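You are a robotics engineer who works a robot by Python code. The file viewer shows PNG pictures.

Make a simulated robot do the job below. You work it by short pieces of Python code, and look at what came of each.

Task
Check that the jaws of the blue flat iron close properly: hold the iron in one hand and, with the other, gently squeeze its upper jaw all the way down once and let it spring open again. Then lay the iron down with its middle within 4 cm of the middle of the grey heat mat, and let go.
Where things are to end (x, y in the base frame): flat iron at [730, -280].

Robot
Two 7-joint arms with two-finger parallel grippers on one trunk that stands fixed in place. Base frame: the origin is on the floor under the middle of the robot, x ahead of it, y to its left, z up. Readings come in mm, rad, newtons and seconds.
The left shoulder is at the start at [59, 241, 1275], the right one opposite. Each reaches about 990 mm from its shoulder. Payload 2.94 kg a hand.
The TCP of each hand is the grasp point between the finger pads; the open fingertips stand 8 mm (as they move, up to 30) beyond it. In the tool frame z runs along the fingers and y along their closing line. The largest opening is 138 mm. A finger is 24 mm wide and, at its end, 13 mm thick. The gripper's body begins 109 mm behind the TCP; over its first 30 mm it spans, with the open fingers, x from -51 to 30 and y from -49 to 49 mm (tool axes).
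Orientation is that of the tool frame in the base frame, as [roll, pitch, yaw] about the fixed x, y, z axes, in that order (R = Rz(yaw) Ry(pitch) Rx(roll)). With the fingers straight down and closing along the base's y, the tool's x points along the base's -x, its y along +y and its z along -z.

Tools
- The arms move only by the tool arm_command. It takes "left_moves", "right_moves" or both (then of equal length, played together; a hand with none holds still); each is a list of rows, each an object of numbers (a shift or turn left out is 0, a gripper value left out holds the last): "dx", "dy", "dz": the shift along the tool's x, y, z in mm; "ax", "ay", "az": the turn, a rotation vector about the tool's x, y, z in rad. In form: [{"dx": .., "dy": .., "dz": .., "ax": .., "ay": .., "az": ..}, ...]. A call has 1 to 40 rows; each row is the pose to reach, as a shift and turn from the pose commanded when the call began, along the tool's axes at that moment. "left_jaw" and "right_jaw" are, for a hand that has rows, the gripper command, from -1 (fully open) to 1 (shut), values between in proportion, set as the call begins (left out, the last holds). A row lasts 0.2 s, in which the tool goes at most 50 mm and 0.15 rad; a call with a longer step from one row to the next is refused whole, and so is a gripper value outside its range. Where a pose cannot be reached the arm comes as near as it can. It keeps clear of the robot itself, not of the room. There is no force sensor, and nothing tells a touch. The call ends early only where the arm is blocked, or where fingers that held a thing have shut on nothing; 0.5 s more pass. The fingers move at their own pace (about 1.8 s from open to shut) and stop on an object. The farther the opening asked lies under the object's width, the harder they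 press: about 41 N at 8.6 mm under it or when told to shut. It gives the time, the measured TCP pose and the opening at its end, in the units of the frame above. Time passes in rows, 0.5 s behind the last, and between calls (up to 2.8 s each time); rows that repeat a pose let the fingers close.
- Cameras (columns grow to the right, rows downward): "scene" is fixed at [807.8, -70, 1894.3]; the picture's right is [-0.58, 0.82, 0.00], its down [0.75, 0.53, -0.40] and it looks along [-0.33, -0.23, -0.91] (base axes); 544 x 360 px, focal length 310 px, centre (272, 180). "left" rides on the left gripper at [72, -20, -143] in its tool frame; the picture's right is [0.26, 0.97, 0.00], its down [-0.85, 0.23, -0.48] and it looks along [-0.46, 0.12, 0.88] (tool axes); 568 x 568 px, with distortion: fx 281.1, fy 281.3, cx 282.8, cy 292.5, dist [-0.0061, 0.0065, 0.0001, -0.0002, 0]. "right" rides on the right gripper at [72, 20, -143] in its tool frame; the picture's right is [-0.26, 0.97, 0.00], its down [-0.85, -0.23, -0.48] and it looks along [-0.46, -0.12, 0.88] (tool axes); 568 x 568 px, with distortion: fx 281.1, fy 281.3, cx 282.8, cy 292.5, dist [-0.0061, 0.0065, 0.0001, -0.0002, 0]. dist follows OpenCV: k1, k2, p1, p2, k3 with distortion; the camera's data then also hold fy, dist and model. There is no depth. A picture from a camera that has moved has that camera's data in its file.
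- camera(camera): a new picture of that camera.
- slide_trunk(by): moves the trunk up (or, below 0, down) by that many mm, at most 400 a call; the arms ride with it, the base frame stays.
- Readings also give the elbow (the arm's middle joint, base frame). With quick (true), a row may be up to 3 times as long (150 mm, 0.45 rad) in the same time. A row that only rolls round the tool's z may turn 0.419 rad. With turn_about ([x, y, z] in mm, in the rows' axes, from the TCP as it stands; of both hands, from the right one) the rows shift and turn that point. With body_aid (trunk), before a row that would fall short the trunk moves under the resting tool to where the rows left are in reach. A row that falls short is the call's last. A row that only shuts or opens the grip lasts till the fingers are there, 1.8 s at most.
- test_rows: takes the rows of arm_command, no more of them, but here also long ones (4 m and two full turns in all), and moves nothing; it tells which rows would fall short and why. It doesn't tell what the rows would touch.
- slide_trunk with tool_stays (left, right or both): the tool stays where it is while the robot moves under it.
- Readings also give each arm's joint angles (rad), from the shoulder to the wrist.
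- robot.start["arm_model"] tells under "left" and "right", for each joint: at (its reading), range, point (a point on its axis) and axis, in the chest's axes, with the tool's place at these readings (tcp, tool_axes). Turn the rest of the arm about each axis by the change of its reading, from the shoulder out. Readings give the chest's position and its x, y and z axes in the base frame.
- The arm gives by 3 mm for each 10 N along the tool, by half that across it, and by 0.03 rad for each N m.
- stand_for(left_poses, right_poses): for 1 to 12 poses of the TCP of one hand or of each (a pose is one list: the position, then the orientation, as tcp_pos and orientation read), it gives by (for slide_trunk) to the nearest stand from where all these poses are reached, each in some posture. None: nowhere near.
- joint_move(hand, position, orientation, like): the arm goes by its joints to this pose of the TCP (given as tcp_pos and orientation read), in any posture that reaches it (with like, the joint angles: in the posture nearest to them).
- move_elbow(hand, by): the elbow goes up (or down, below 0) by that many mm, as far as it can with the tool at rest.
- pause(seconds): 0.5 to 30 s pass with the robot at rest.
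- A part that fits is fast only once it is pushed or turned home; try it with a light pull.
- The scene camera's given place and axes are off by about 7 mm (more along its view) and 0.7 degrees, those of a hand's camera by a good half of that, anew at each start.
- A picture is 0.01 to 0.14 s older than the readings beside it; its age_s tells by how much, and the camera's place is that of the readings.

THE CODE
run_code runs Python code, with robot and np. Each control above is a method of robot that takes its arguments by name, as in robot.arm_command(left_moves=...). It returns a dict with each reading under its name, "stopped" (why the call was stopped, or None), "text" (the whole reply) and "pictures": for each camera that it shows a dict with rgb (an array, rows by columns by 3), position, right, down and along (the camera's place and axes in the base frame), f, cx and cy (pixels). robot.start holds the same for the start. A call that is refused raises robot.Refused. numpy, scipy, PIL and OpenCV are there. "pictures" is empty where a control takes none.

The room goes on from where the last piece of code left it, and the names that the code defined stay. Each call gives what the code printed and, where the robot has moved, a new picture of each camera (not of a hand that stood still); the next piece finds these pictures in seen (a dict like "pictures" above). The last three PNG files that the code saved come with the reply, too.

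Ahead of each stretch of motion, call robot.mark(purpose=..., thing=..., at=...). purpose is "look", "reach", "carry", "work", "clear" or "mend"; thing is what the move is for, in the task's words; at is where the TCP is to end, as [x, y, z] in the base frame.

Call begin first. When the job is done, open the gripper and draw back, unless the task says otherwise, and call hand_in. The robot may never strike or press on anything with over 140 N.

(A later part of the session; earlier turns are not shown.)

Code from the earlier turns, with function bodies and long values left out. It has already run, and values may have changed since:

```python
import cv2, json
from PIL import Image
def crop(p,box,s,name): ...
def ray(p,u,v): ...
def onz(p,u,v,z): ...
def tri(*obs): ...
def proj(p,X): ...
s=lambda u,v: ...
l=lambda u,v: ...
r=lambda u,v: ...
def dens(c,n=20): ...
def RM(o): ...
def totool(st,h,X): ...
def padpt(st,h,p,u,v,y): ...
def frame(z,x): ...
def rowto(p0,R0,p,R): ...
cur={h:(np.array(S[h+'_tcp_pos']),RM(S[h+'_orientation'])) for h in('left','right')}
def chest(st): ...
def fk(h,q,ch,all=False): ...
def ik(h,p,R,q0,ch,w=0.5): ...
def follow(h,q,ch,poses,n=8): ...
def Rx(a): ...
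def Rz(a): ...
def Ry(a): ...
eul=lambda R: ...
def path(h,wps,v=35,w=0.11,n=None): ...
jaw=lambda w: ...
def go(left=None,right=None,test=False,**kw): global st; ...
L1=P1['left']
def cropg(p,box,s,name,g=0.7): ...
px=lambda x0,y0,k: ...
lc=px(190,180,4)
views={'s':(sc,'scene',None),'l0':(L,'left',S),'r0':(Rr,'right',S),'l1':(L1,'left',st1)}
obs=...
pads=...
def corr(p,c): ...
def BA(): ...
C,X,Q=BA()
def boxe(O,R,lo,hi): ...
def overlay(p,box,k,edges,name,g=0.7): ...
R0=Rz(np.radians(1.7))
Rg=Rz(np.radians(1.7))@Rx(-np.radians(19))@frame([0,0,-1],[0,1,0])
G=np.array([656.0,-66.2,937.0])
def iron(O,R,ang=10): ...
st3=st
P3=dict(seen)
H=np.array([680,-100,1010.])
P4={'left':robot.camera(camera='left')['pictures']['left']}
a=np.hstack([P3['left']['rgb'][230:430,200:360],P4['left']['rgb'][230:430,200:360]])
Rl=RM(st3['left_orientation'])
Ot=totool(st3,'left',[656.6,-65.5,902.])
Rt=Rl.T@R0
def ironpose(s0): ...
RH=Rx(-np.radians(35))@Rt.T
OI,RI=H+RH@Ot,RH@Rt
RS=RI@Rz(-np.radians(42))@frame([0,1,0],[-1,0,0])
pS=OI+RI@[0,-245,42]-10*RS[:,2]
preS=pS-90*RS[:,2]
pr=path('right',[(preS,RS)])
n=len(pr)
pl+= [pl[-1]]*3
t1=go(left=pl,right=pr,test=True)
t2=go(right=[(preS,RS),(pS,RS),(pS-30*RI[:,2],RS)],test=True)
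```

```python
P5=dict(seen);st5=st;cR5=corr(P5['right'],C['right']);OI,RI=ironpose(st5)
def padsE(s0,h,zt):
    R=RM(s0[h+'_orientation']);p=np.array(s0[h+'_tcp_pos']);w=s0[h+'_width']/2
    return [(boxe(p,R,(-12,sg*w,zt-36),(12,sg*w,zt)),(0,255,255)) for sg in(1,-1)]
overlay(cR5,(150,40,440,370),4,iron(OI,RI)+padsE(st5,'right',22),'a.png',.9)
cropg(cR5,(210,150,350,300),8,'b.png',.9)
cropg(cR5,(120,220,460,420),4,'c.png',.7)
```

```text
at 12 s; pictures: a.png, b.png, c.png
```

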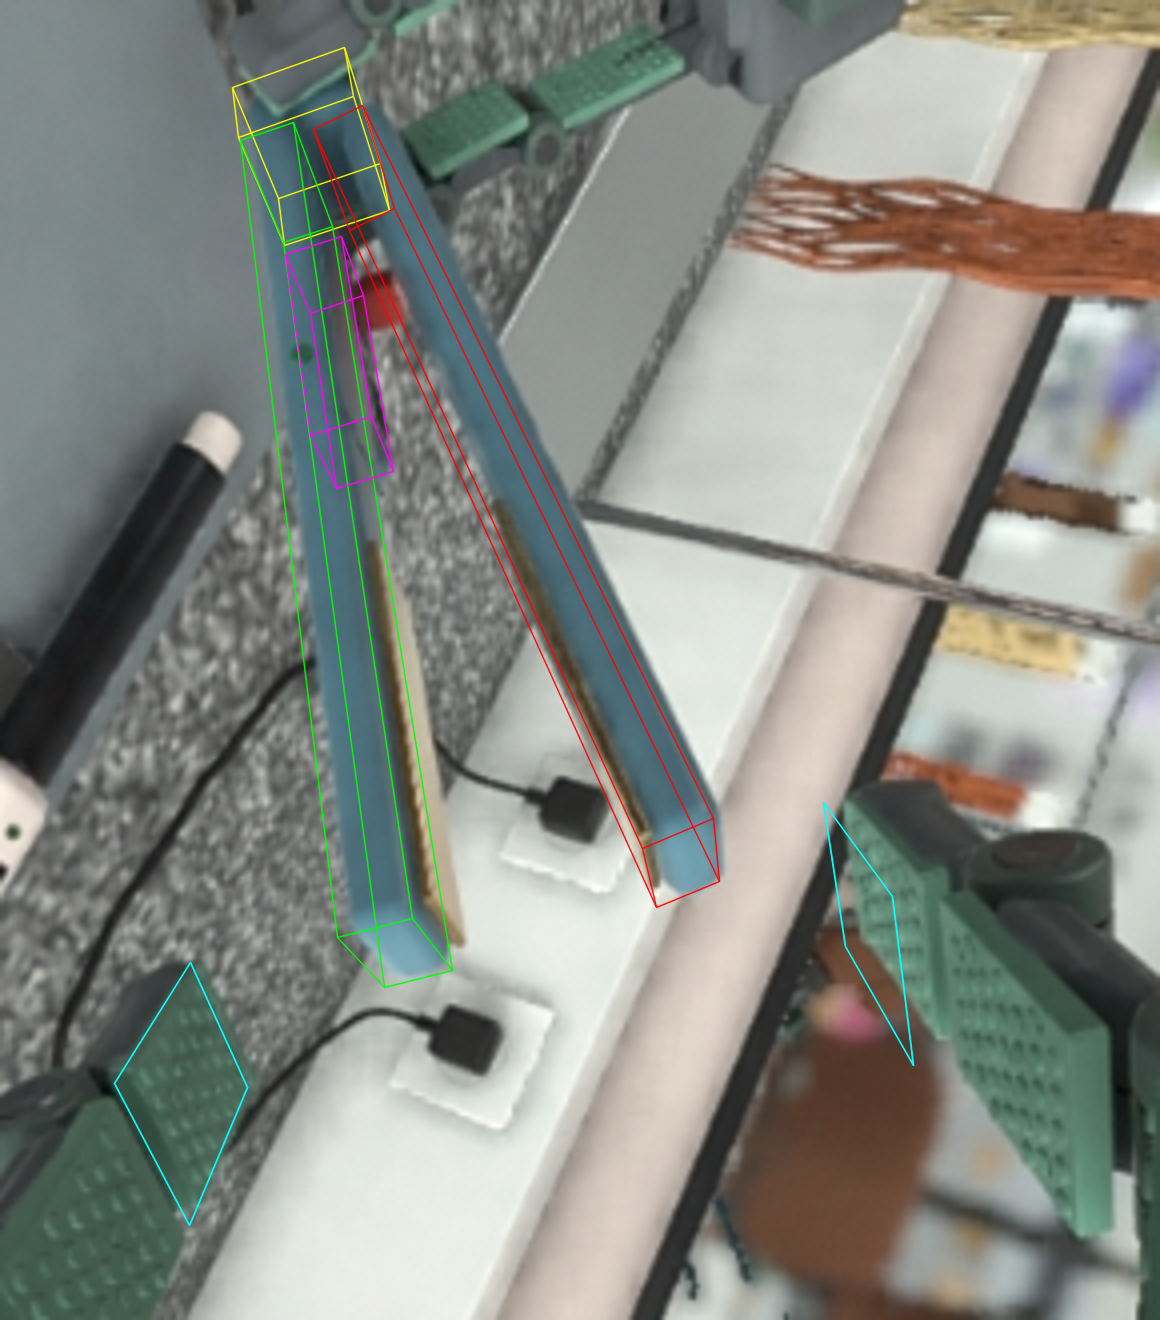

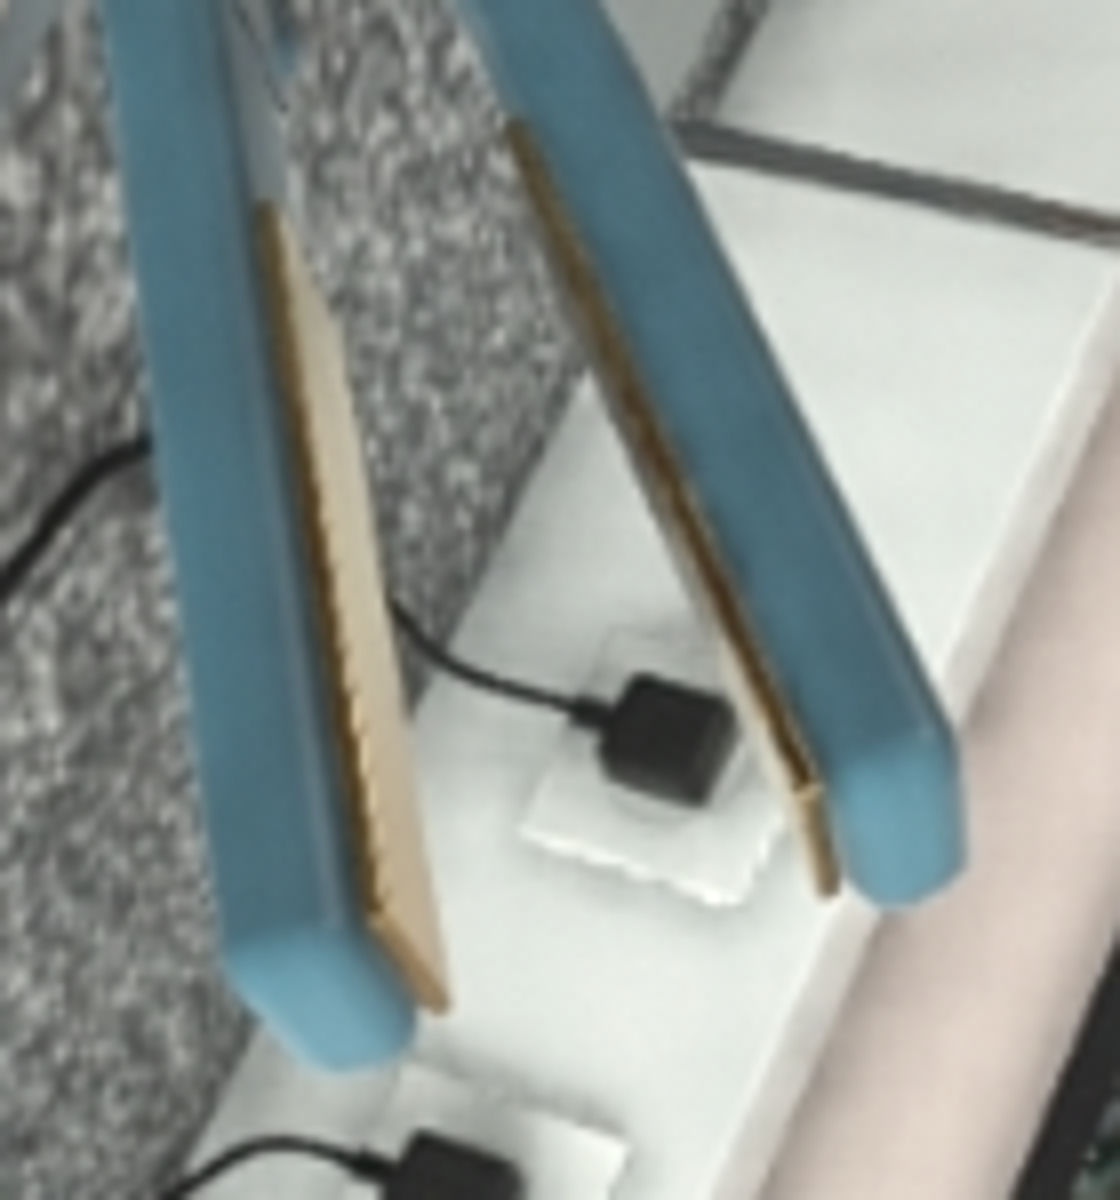

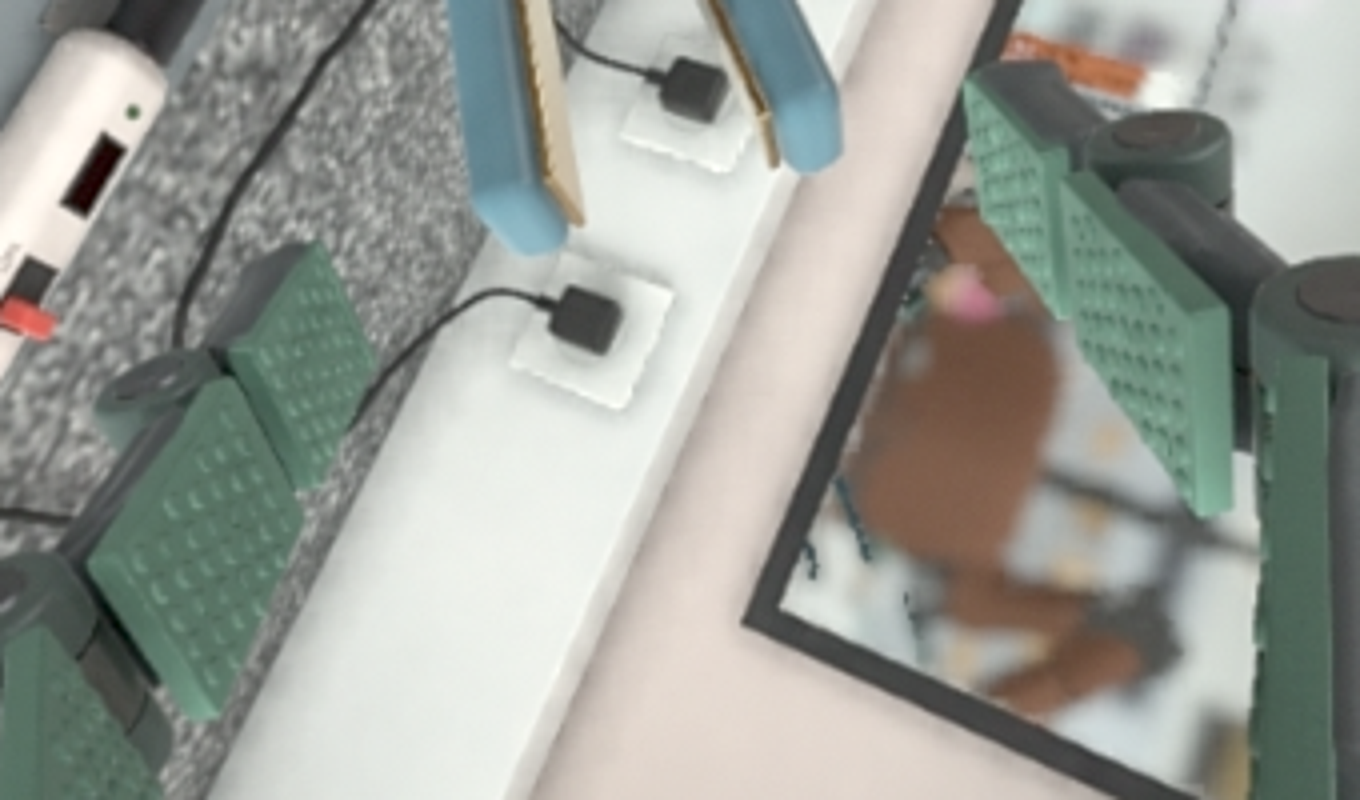

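```python
rc=px(120,220,4);rb=px(210,150,8);ra=px(150,40,4)
views['r5']=(P5['right'],'right',st5)
pads+=[('r5',-1,101.5,'a5',rc(318,243)),('r5',-1,101.5,'d5',rc(378,360)),('r5',-1,101.5,'b5',rc(240,350)),('r5',-1,101.5,'c5',rc(315,485)),('r5',-1,101.5,'e5',rc(105,570)),('r5',-1,101.5,'c6',rc(215,712)),
('r5',1,101.5,'a5',rc(966,82)),('r5',1,101.5,'d5',rc(980,215)),('r5',1,101.5,'b5',rc(1045,160)),('r5',1,101.5,'c5',rc(1055,315)),('r5',1,101.5,'e5',rc(1192,315)),('r5',1,101.5,'c6',rc(1200,512))]
obs['cled']['r5']=rc(133,111);obs['cdisp']['r5']=rc(93,175);obs['csw']['r5']=rc(46,326)
C,X,Q=BA()
for c in C: print(c,C[c][:3],np.degrees(C[c][3:]).round(2).tolist())
print(Q);print(X['m_nl'])
cR5=corr(P5['right'],C['right'])
def onplane(p,uv,O,R,ax,val):
    o,d=ray(p,*uv);o=R.T@(o-O);d=R.T@d;return o+d*(val-o[ax])/d[ax]
for n,uv,x in(('under',rb(225,940),-13),('under',rb(165,480),-13),('under',rb(103,10),-13),('plate top tip',rb(385,912),-13),('plate far',rb(450,1005),13),('plate rear',rb(275,205),-13),('up plate',rb(793,795),-13),('up plate far',rb(820,895),13),('up plate rear',rb(503,128),-13),('top',rb(948,725),-12),('top',rb(600,5),-12)):
    print(n,onplane(cR5,uv,OI,RI,0,x))
print('tcp in iron',RI.T@(np.array(st5['right_tcp_pos'])-OI),(RI.T@RM(st5['right_orientation'])).round(3).tolist())
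overlay(cR5,(150,40,440,370),4,iron(OI,RI)+padsE(st5,'right',22),'a.png',.9)
```

```text
rms 0.9139950683689072
scene [ 1.   0.  -9.5] [0.04, -0.2, -0.25]
left [-1.9  2.6 -2. ] [0.37, 0.22, 0.22]
right [-2.2  2.1  3.8] [0.72, 0.28, -0.06]
{'a0': array([10.4,  4.6]), 'a1': array([11.9, 26.6]), 'a5': array([10.6, 19.1]), 'b0': array([ 11.2, -29.4]), 'b1': array([ 14.6, -12.1]), 'b5': array([ 11.5, -15.8]), 'c0': array([-11.5, -28.8]), 'c1': array([-10.8,  -7.4]), 'c5': array([-11.3, -13.9]), 'c6': array([-10.8, -54. ]), 'd0': array([-11.8,   3.8]), 'd1': array([-11. ,  25.3]), 'd5': array([-12.2,  20.9]), 'e0': array([ 11.1, -69.3]), 'e1': array([ 15.6, -53. ]), 'e5': array([ 11.9, -56.1])}
[631.4 -42.  901.2]
under [ -13.  -267.7    1.1]
under [ -13.  -209.4    1.2]
under [ -13.  -137.8    1.2]
plate top tip [ -13.  -269.1   18.2]
plate far [  13.  -268.6   18.4]
plate rear [ -13.  -175.6   18.6]
up plate [ -13.  -267.7   60.9]
up plate far [  13.  -266.5   61.3]
up plate rear [ -13.  -174.3   46.5]
top [ -12.  -263.8   77.4]
top [ -12.  -159.5   60.6]
tcp in iron [ -68.7 -318.8   41.1] [[-0.744, 0.002, 0.668], [0.668, 0.001, 0.744], [0.001, 1.0, -0.002]]
at 12 s; pictures: a.png
```

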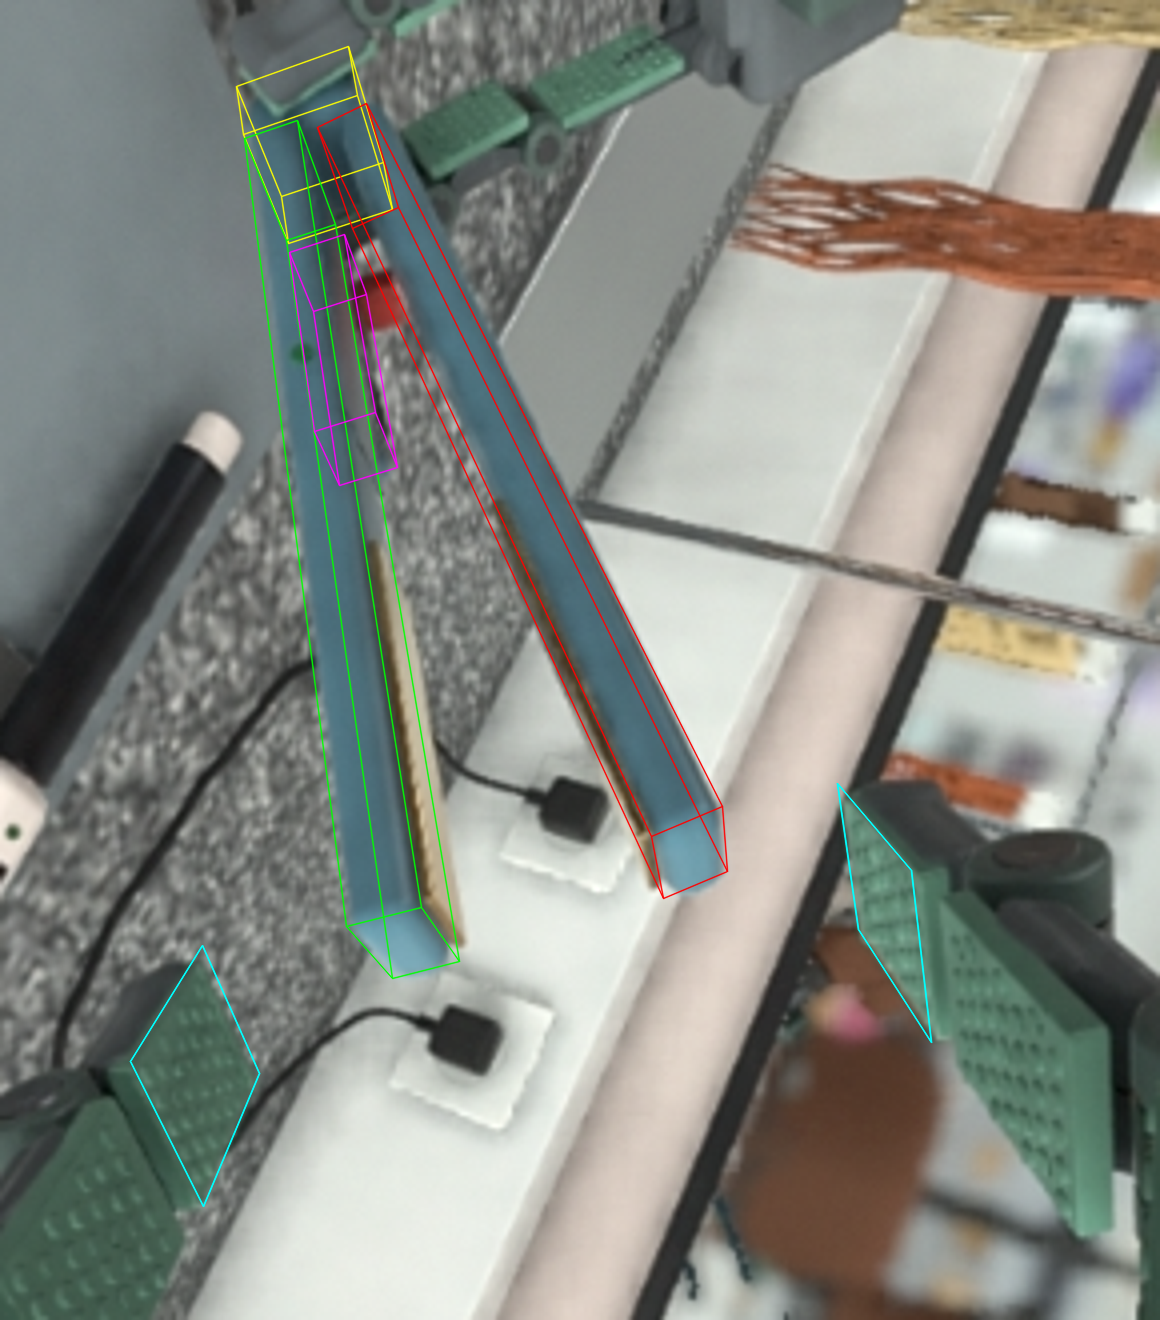

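```python
offR=cur['right'][0]-np.array(st5['right_tcp_pos'])
def sq(zI,back): return OI+RI@[0,-248,zI]-back*RS[:,2]+offR
pr=path('right',[(sq(38.5,7),RS)],v=24)
if 'every row' in go(right=pr+[(sq(18,12),RS)],test=True):
    go(right=pr)
st6=st
print('tcp in iron',RI.T@(np.array(st['right_tcp_pos'])-OI))
```

```text
every row is in reach
right cmd [ 677.  -302.9 1156.8] meas [677.3, -303.4, 1157.7] rot err [0.002, 0.003, -0.001] w 99.8 [2.175, 0.22, 2.559, 1.979, 2.105, 1.681, 1.831]
t 14.4 stopped None
tcp in iron [  -3.6 -253.6   40.4]
at 14 s; pictures: scene, right
```

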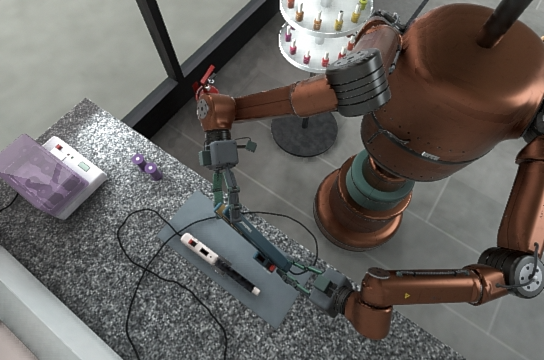

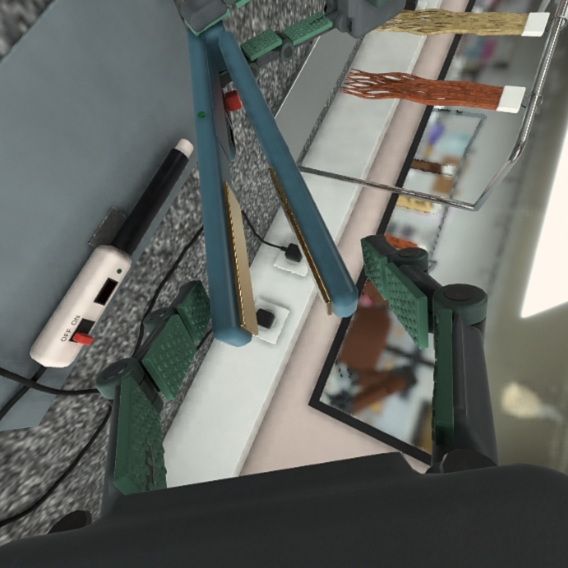

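```python
P6=dict(seen);cR6=corr(P6['right'],C['right'])
overlay(cR6,(130,150,420,380),4,iron(OI,RI)+padsE(st6,'right',22),'a.png',.9)
cropg(cR6,(190,160,380,360),6,'b.png',.9)
```

```text
at 14 s; pictures: a.png, b.png
```

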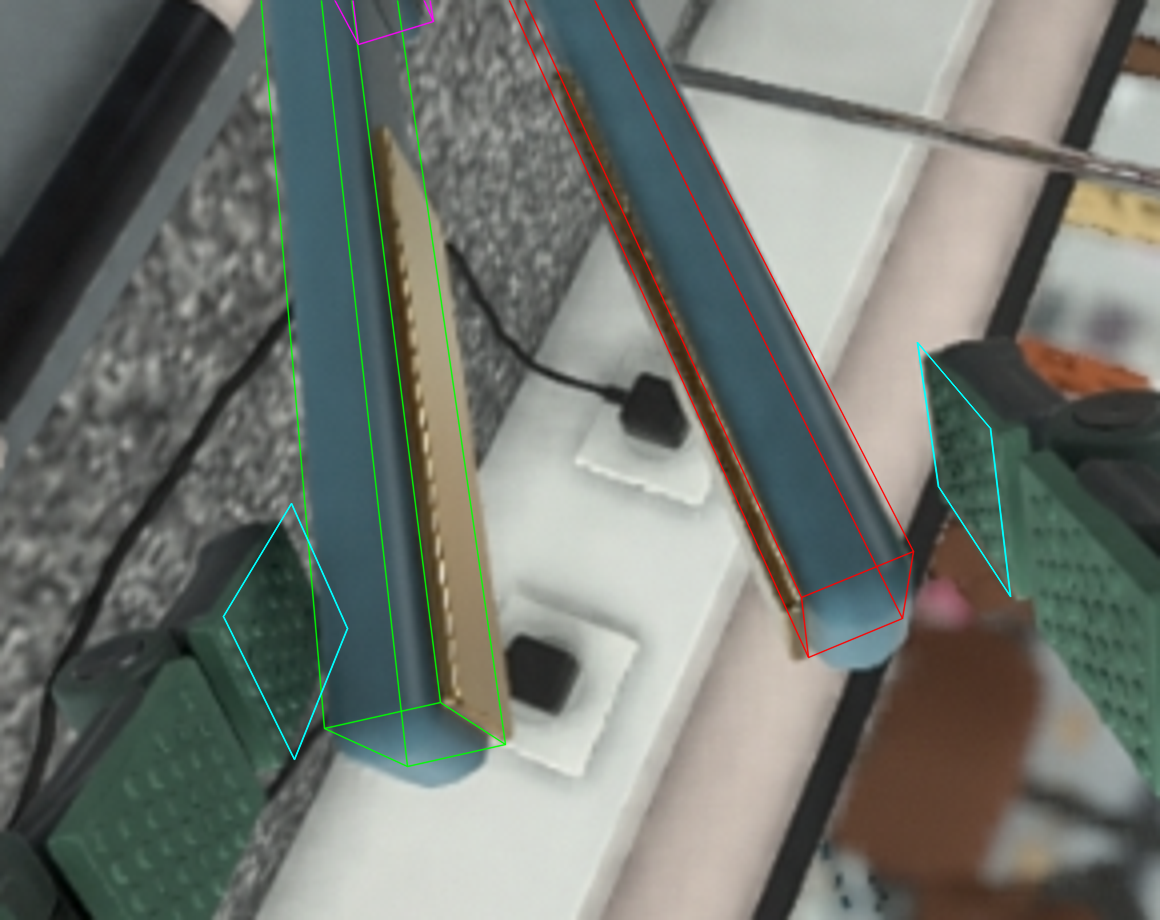

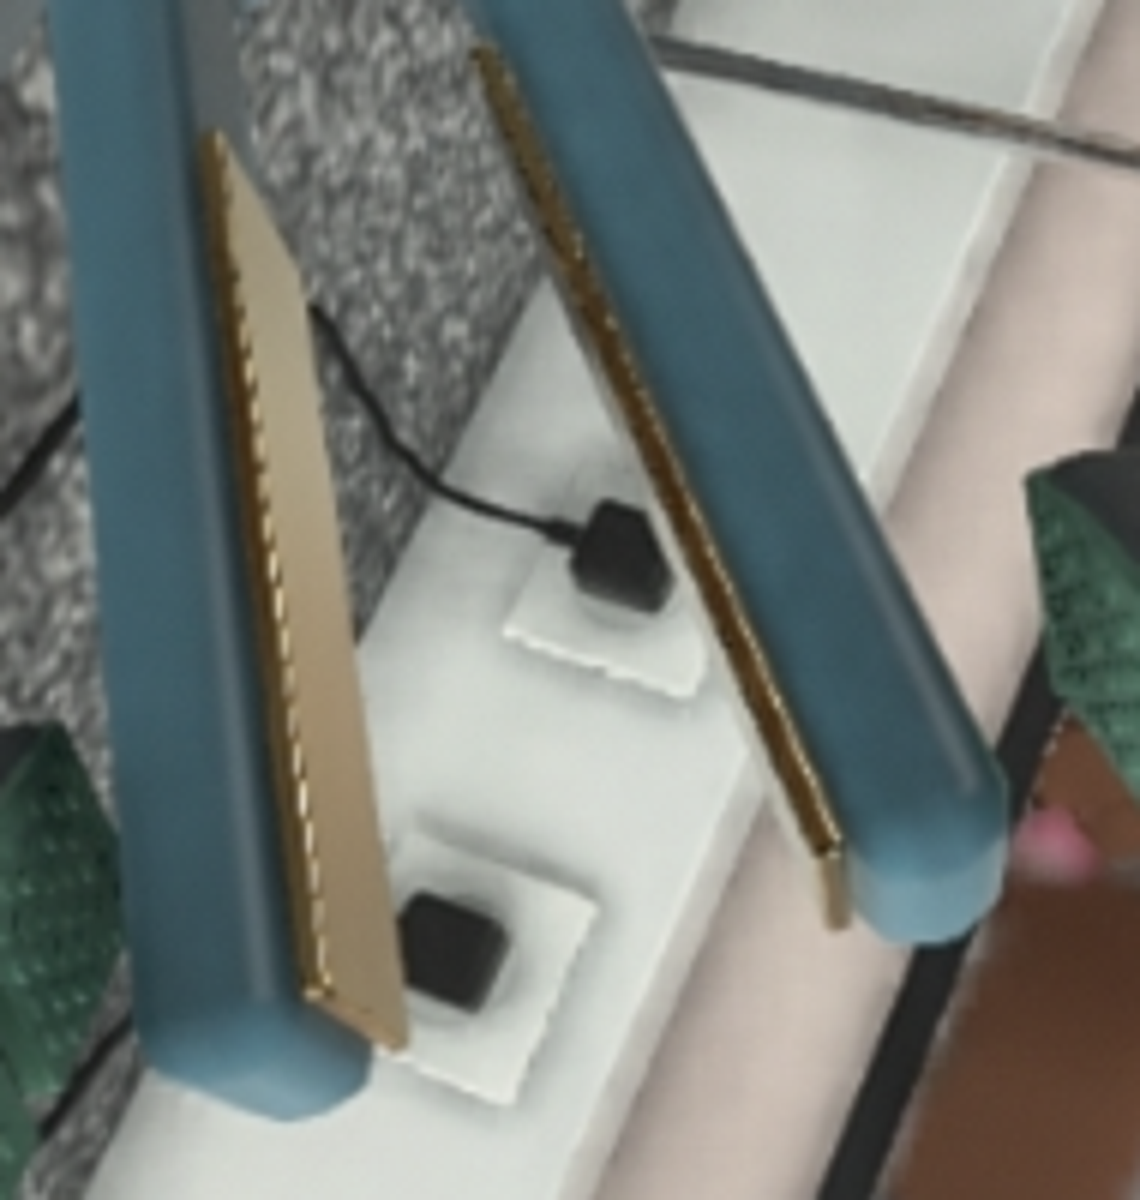

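```python
pOpen=cur['right'][0].copy();up=RI[:,2];fw=RS[:,2]
pr=[(pOpen-up*d-fw*b,RS) for d,b in((7.5,3),(15,5),(21.5,6))]
robot.mark(purpose='work',thing='upper jaw of the blue flat iron',at=pr[-1][0].tolist())
go(right=pr,right_jaw=jaw(38))
st7=st
print('tcp in iron',RI.T@(np.array(st['right_tcp_pos'])-OI),st['left_tcp_pos'],st['left_orientation'],st5['left_orientation'],st['left_width'])
p=robot.camera(camera='right');print(p.get('right_width'));cR7=corr(p['pictures']['right'],C['right'])
cropg(cR7,(170,150,370,380),5,'b.png',.8)
overlay(cR7,(130,0,420,380),3,iron(OI,RI,0)+padsE(st7,'right',29),'a.png',.9)
```

```text
right cmd [ 672.9 -318.8 1141.7] meas [672.9, -321.6, 1143.4] rot err [0.002, 0.005, -0.002] w 38.0 [2.136, 0.251, 2.555, 1.965, 2.096, 1.698, 1.801]
t 15.6 stopped None
tcp in iron [  -7.9 -260.4   18.3] [681.5, -100.4, 1010.6] [3.139, 0.936, 1.563] [3.139, 0.938, 1.563] 32.1
None
at 16 s; pictures: scene, right, b.png, a.png
```

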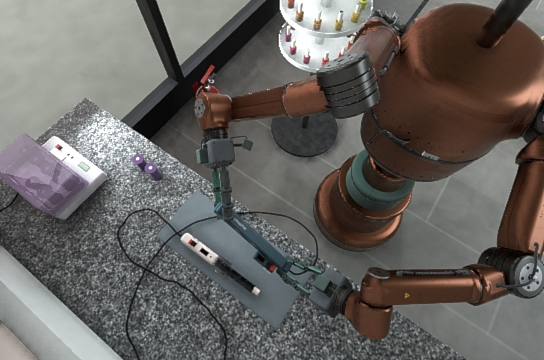

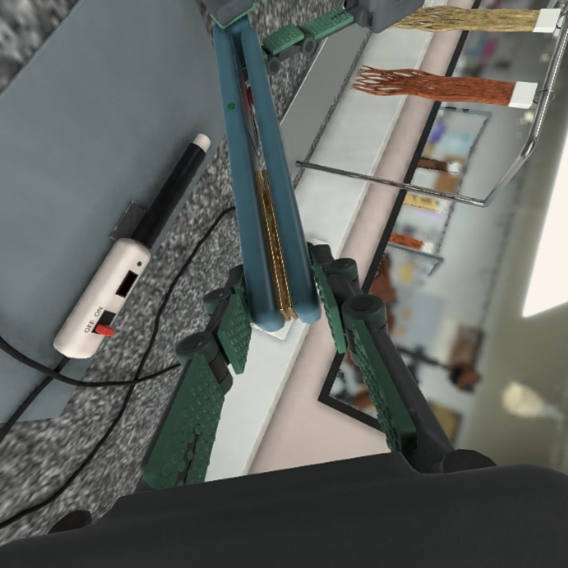

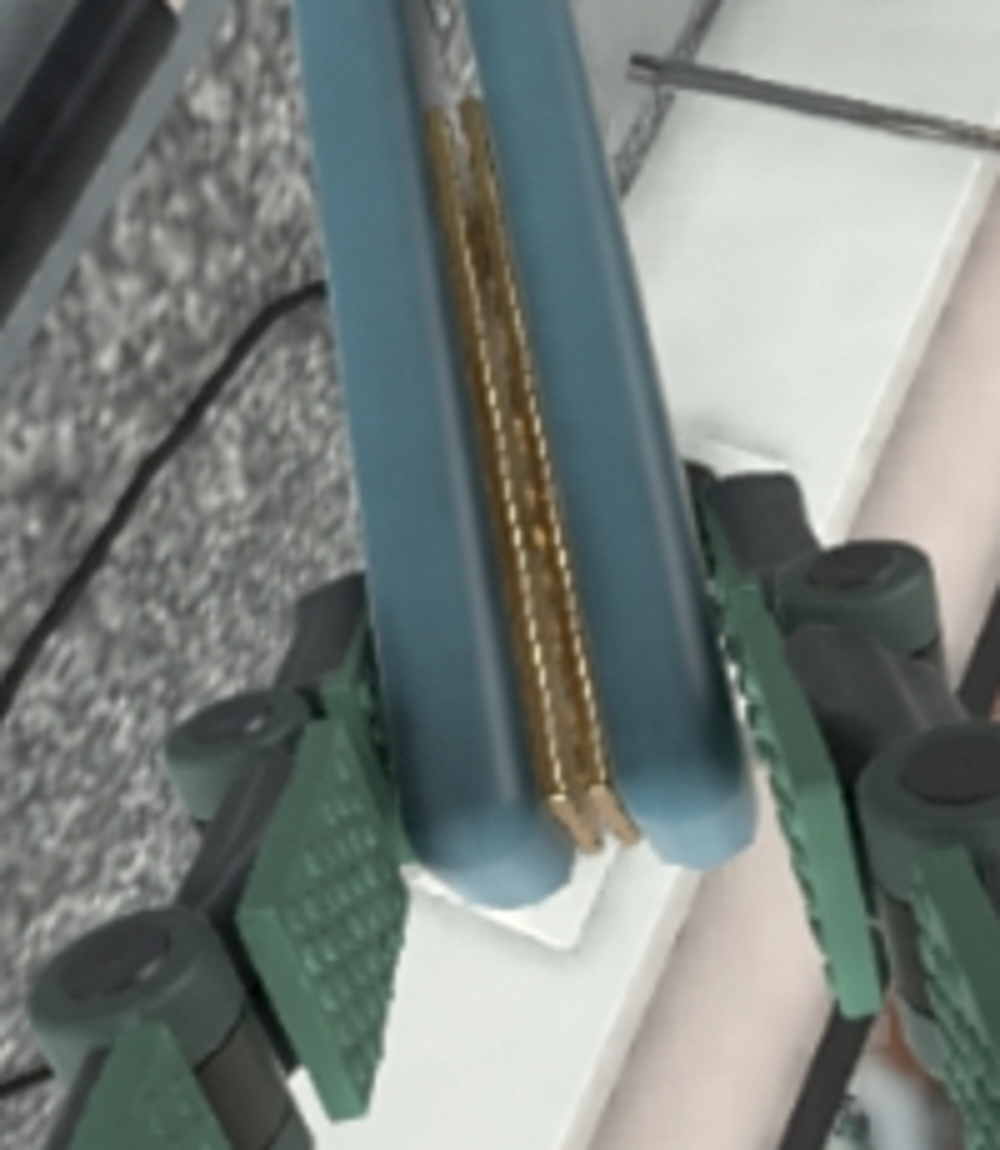

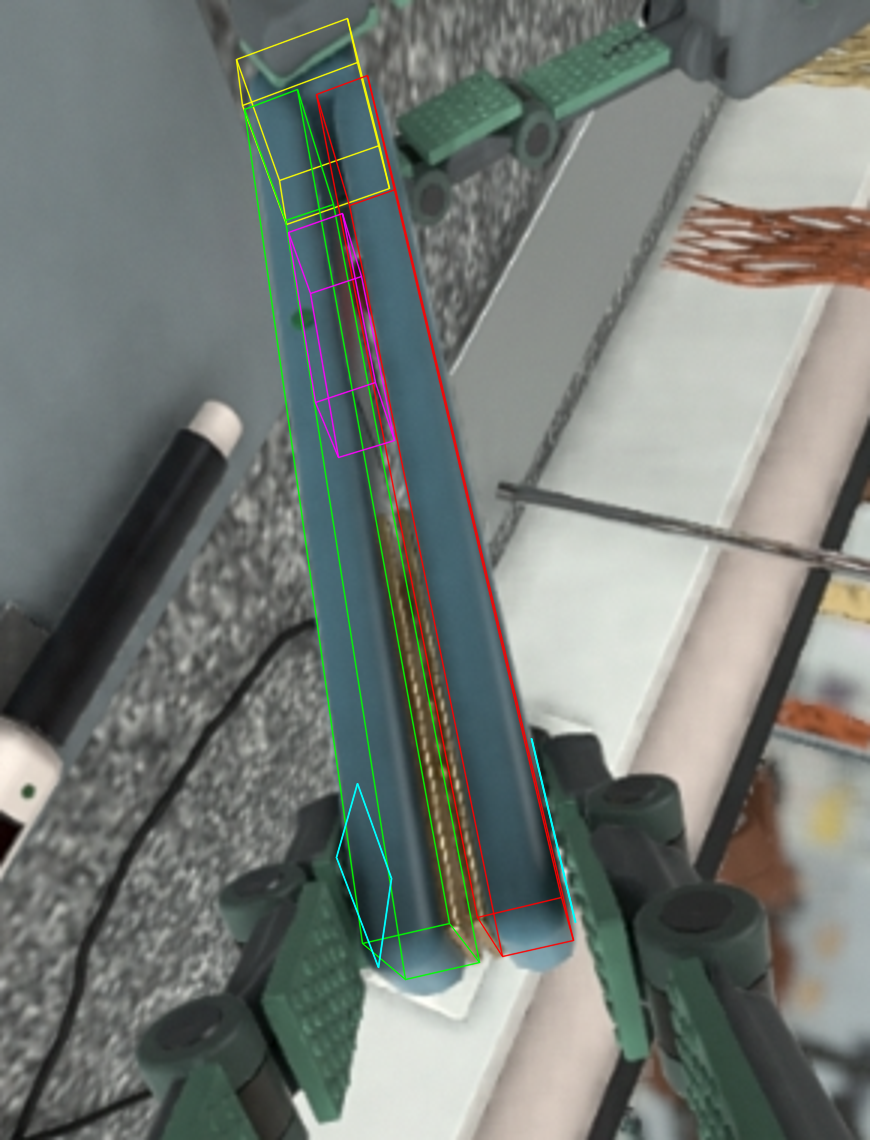

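```python
go(right=[(cur['right'][0]-up*0.7,RS)],right_jaw=jaw(34))
st8=st
print('tcp in iron',RI.T@(np.array(st['right_tcp_pos'])-OI),st['left_tcp_pos'],st['left_orientation'],st['left_width'])
p=robot.camera(camera='right');cR8=corr(p['pictures']['right'],C['right'])
cropg(cR8,(170,150,370,380),5,'b.png',.8)
```

```text
right cmd [ 672.9 -319.2 1141.1] meas [673.4, -320.1, 1142.7] rot err [0.002, 0.005, -0.002] w 38.0 [2.135, 0.251, 2.555, 1.962, 2.096, 1.698, 1.801]
t 16.3 stopped None
tcp in iron [  -7.4 -258.8   18.5] [681.0, -100.0, 1010.4] [-3.141, 0.936, 1.564] 32.1
at 16 s; pictures: scene, b.png
```

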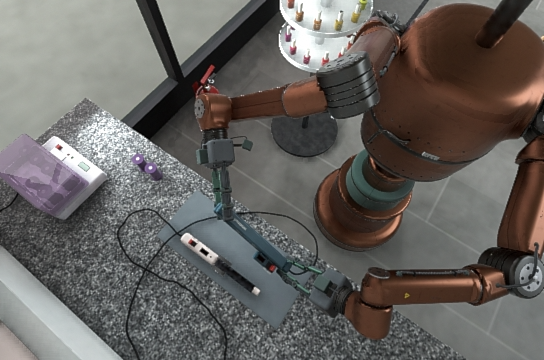

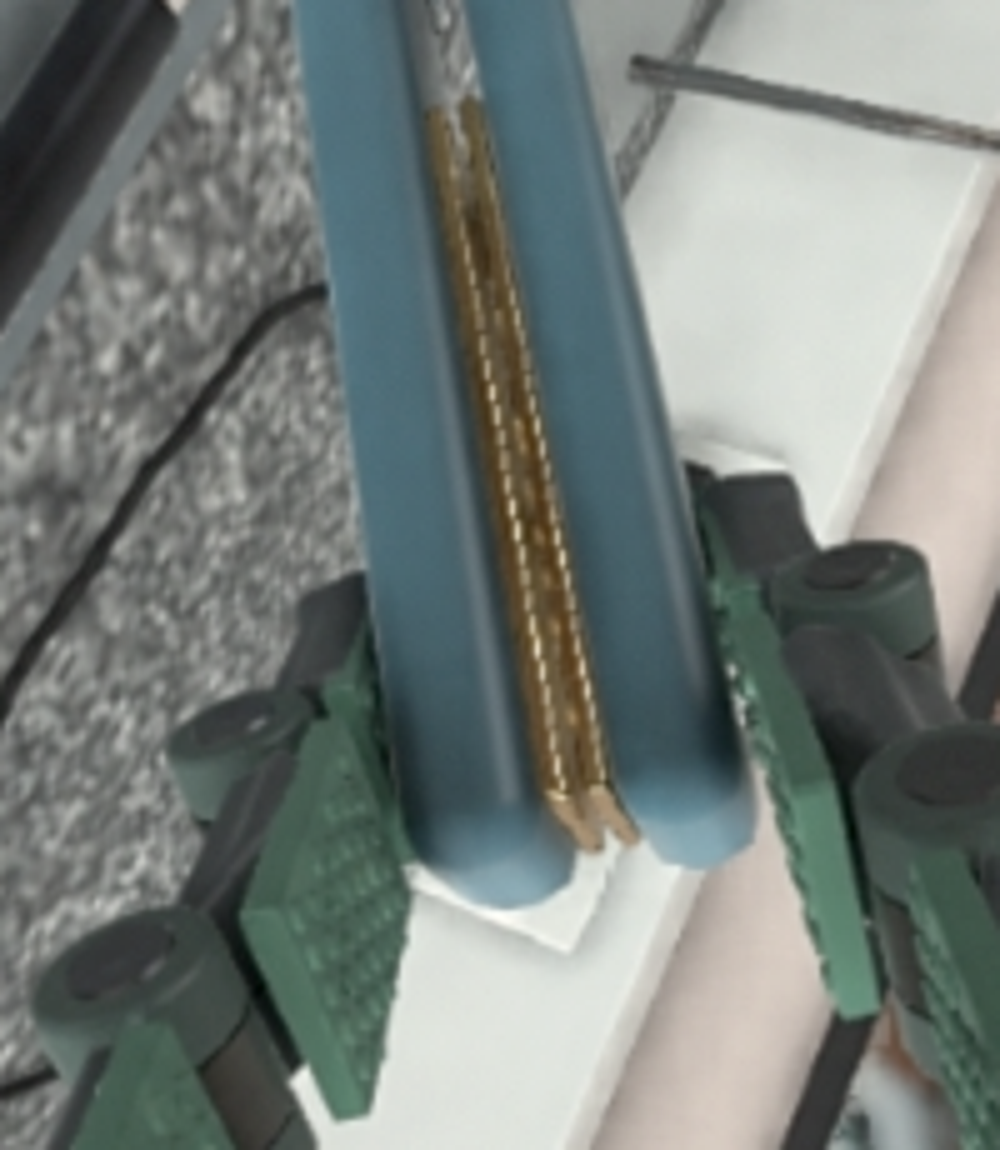

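```python
p=robot.camera(camera='right');print(p['text']);cR9=corr(p['pictures']['right'],C['right'])
a=np.hstack([c['rgb'][230:380,190:380] for c in(cR7,cR8,cR9)])
Image.fromarray((255*(a/255.)**.8).astype(np.uint8)).resize((a.shape[1]*3,a.shape[0]*3),Image.BICUBIC).save('a.png')
print(st8['text'])
def shift(a,b,box):
    x0,y0,x1,y1=box;A=cv2.cvtColor(a['rgb'],cv2.COLOR_RGB2GRAY).astype(np.float32);B=cv2.cvtColor(b['rgb'],cv2.COLOR_RGB2GRAY).astype(np.float32)
    M=np.array([[1,0,x0],[0,1,y0]],np.float32);_,M=cv2.findTransformECC(A[y0:y1,x0:x1],B,M,cv2.MOTION_TRANSLATION);return (M[:,2]-[x0,y0]).round(2).tolist()
for n,b in(('low knuckle',(180,335,215,365)),('up knuckle',(345,295,380,325)),('low jaw',(255,305,285,330)),('up jaw',(293,295,320,322))):
    print(n,shift(cR7,cR8,b),shift(cR7,cR9,b))
```

```text
taken
clock: 16.3
left_tcp_pos: [681.0, -100.0, 1010.4]
left_orientation: [-3.141, 0.936, 1.564]
left_width: 32.1
left_joint angles: [1.183, 0.513, -0.869, 1.344, 1.777, -1.033, -0.773]
left_elbow: [404.0, 332.4, 1146.4]
right_tcp_pos: [673.4, -320.1, 1142.7]
right_orientation: [2.052, 0.389, 2.505]
right_width: 38.0
right_joint angles: [2.135, 0.251, 2.555, 1.962, 2.096, 1.698, 1.801]
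right_elbow: [394.5, -182.4, 1436.6]
right joints allow a turn about the tool's z of: [1.222, -5.061]
trunk travel left (down, up): [-421.0, 313.0]
chest position: [18.0, -0.8, 1250.2]
chest axes: [[0.9989, 0.0, -0.0469], [0.0, 1.0, 0.0002], [0.0469, -0.0002, 0.9989]]
low knuckle [0.81, 0.06] [0.78, 0.08]
up knuckle [-0.72, 0.42] [-0.71, 0.41]
low jaw [-0.13, -0.11] [-0.14, -0.1]
up jaw [0.1, 0.03] [0.11, 0.02]
at 16 s; pictures: a.png
```

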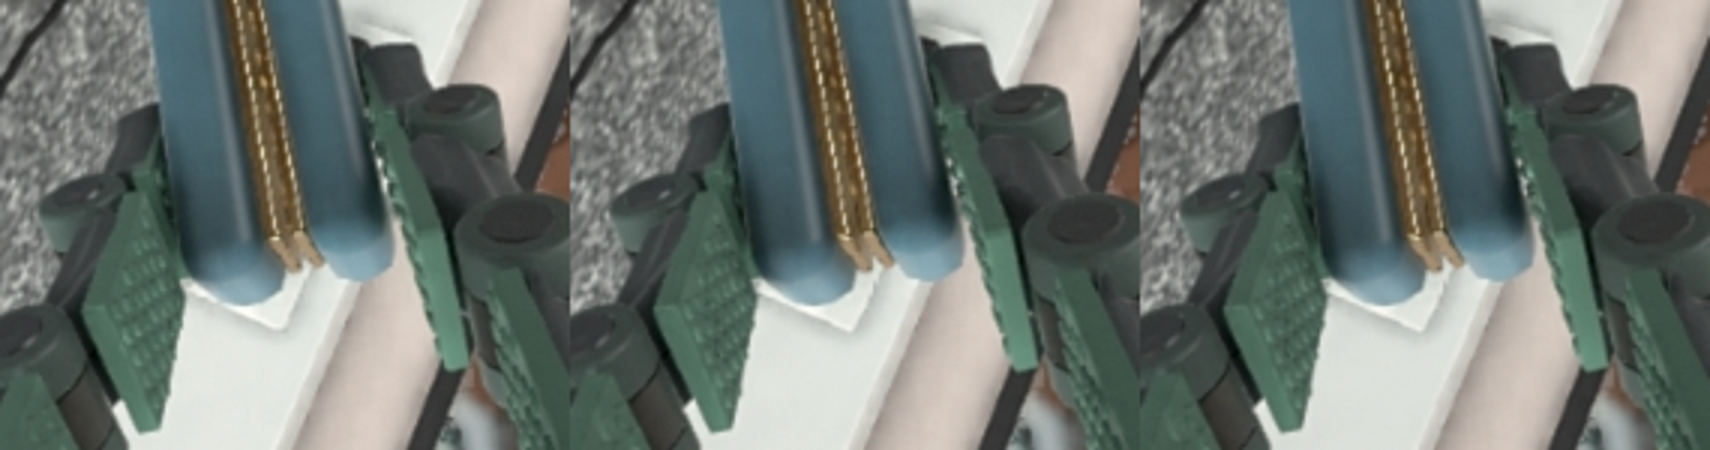

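```python
pC=cur['right'][0].copy()
pr=[(pC+up*d+fw*b,RS) for d,b in((2,0),(9,0),(16,0),(21,0),(22.5,-4),(23,-20),(24,-48),(25,-80),(26,-110),(27,-130),(27,-140))]
if 'every row' in go(right=pr,test=True):
    robot.mark(purpose='clear',thing='upper jaw of the blue flat iron',at=pr[-1][0].tolist())
    go(right=pr,right_jaw=jaw(104))
st9=st
p=robot.camera(camera='right');cR10=corr(p['pictures']['right'],C['right']);OI,RI=ironpose(p)
overlay(cR10,(150,40,440,370),4,iron(OI,RI),'a.png',.9)
p=robot.camera(camera='left')
a=np.hstack([P3['left']['rgb'][230:430,200:360],p['pictures']['left']['rgb'][230:430,200:360]])
Image.fromarray((255*(a/255.)**.7).astype(np.uint8)).resize((1280,800),Image.BICUBIC).save('b.png')
```

```text
every row is in reach
right cmd [ 579.3 -389.  1222.9] meas [579.4, -388.5, 1224.6] rot err [-0.003, 0.001, -0.002] w 103.6 [2.293, 0.414, 2.33, 2.112, 1.78, 1.831, 1.707]
t 18.9 stopped None
Traceback (most recent call last):
  File "code26", line 8, in <module>
    p=robot.camera(camera='right');cR10=corr(p['pictures']['right'],C['right']);OI,RI=ironpose(p)
                                                                                      ~~~~~~~~^^^
  File "code18", line 4, in ironpose
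    R=RM(s0['left_orientation']);return np.array(s0['left_tcp_pos'])+R@Ot,R@Rt
         ~~^^^^^^^^^^^^^^^^^^^^
KeyError: 'left_orientation'
at 19 s; pictures: scene, right
```

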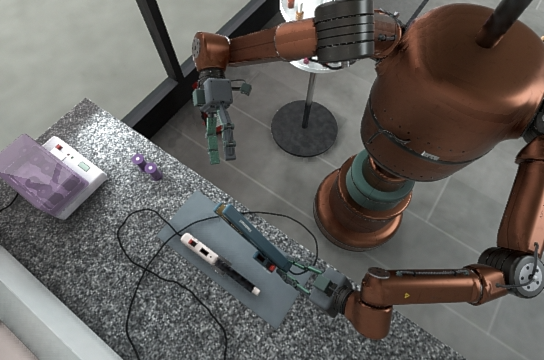

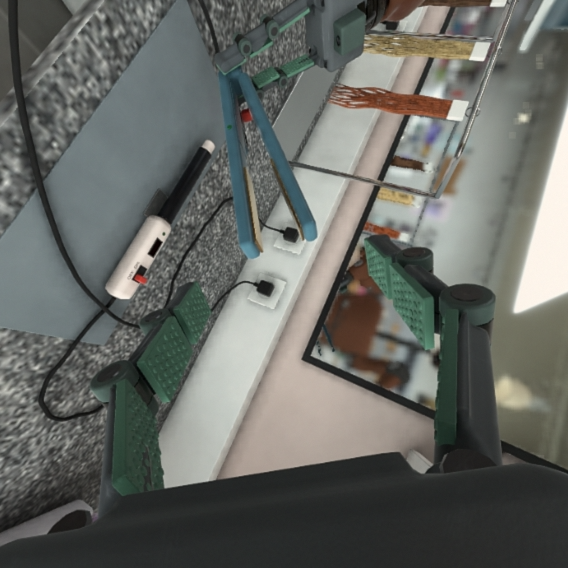

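```python
OI,RI=ironpose(st9)
overlay(cR10,(150,40,400,300),4,iron(OI,RI),'a.png',.9)
p=robot.camera(camera='left');cL10=corr(p['pictures']['left'],C['left'])
print('block shift',shift(P3['left'],cL10,(262,258,305,330)))
cS=corr(seen['scene'],C['scene']);cL1=corr(L1,C['left']);cR6=corr(P6['right'],C['right'])
for uv in((527,690),(481,753)): print('stand',onz(cL1,*lc(*uv),904))
for uv in((112,206),(87,243)): print('stand',onz(cR6,*uv,904))
print('curl tip',tri((cL10,410,224),(cR10,209,146)),X['cdisp'])
for uv in((13,0),(18,80),(30,155),(47,215),(70,268),(95,300),(135,326)): print('cord',onz(cR10,*uv,905))
OT=np.array([704,-143,901.5])
overlay(cS,(100,170,350,360),5,iron(OT,np.eye(3)),'b.png',.9)
overlay(cR10,(0,0,260,400),3,iron(OT,np.eye(3)),'c.png',.9)
```

```text
block shift [-0.48, 0.62]
stand [ 758.8 -260.7  904. ]
stand [ 758.5 -312.4  904. ]
stand [ 756.5 -261.4  904. ]
stand [ 756.2 -311.2  904. ]
curl tip (array([ 778.2, -145.4,  925.4]), array([0.2, 0.2])) [ 780.8 -348.3  936.3]
cord [ 535.1 -243.3  905. ]
cord [ 566.4 -293.   905. ]
cord [ 606.1 -343.   905. ]
cord [ 650.6 -386.6  905. ]
cord [ 707.9 -430.   905. ]
cord [ 766.6 -457.1  905. ]
cord [ 867.7 -475.7  905. ]
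at 19 s; pictures: a.png, b.png, c.png
```

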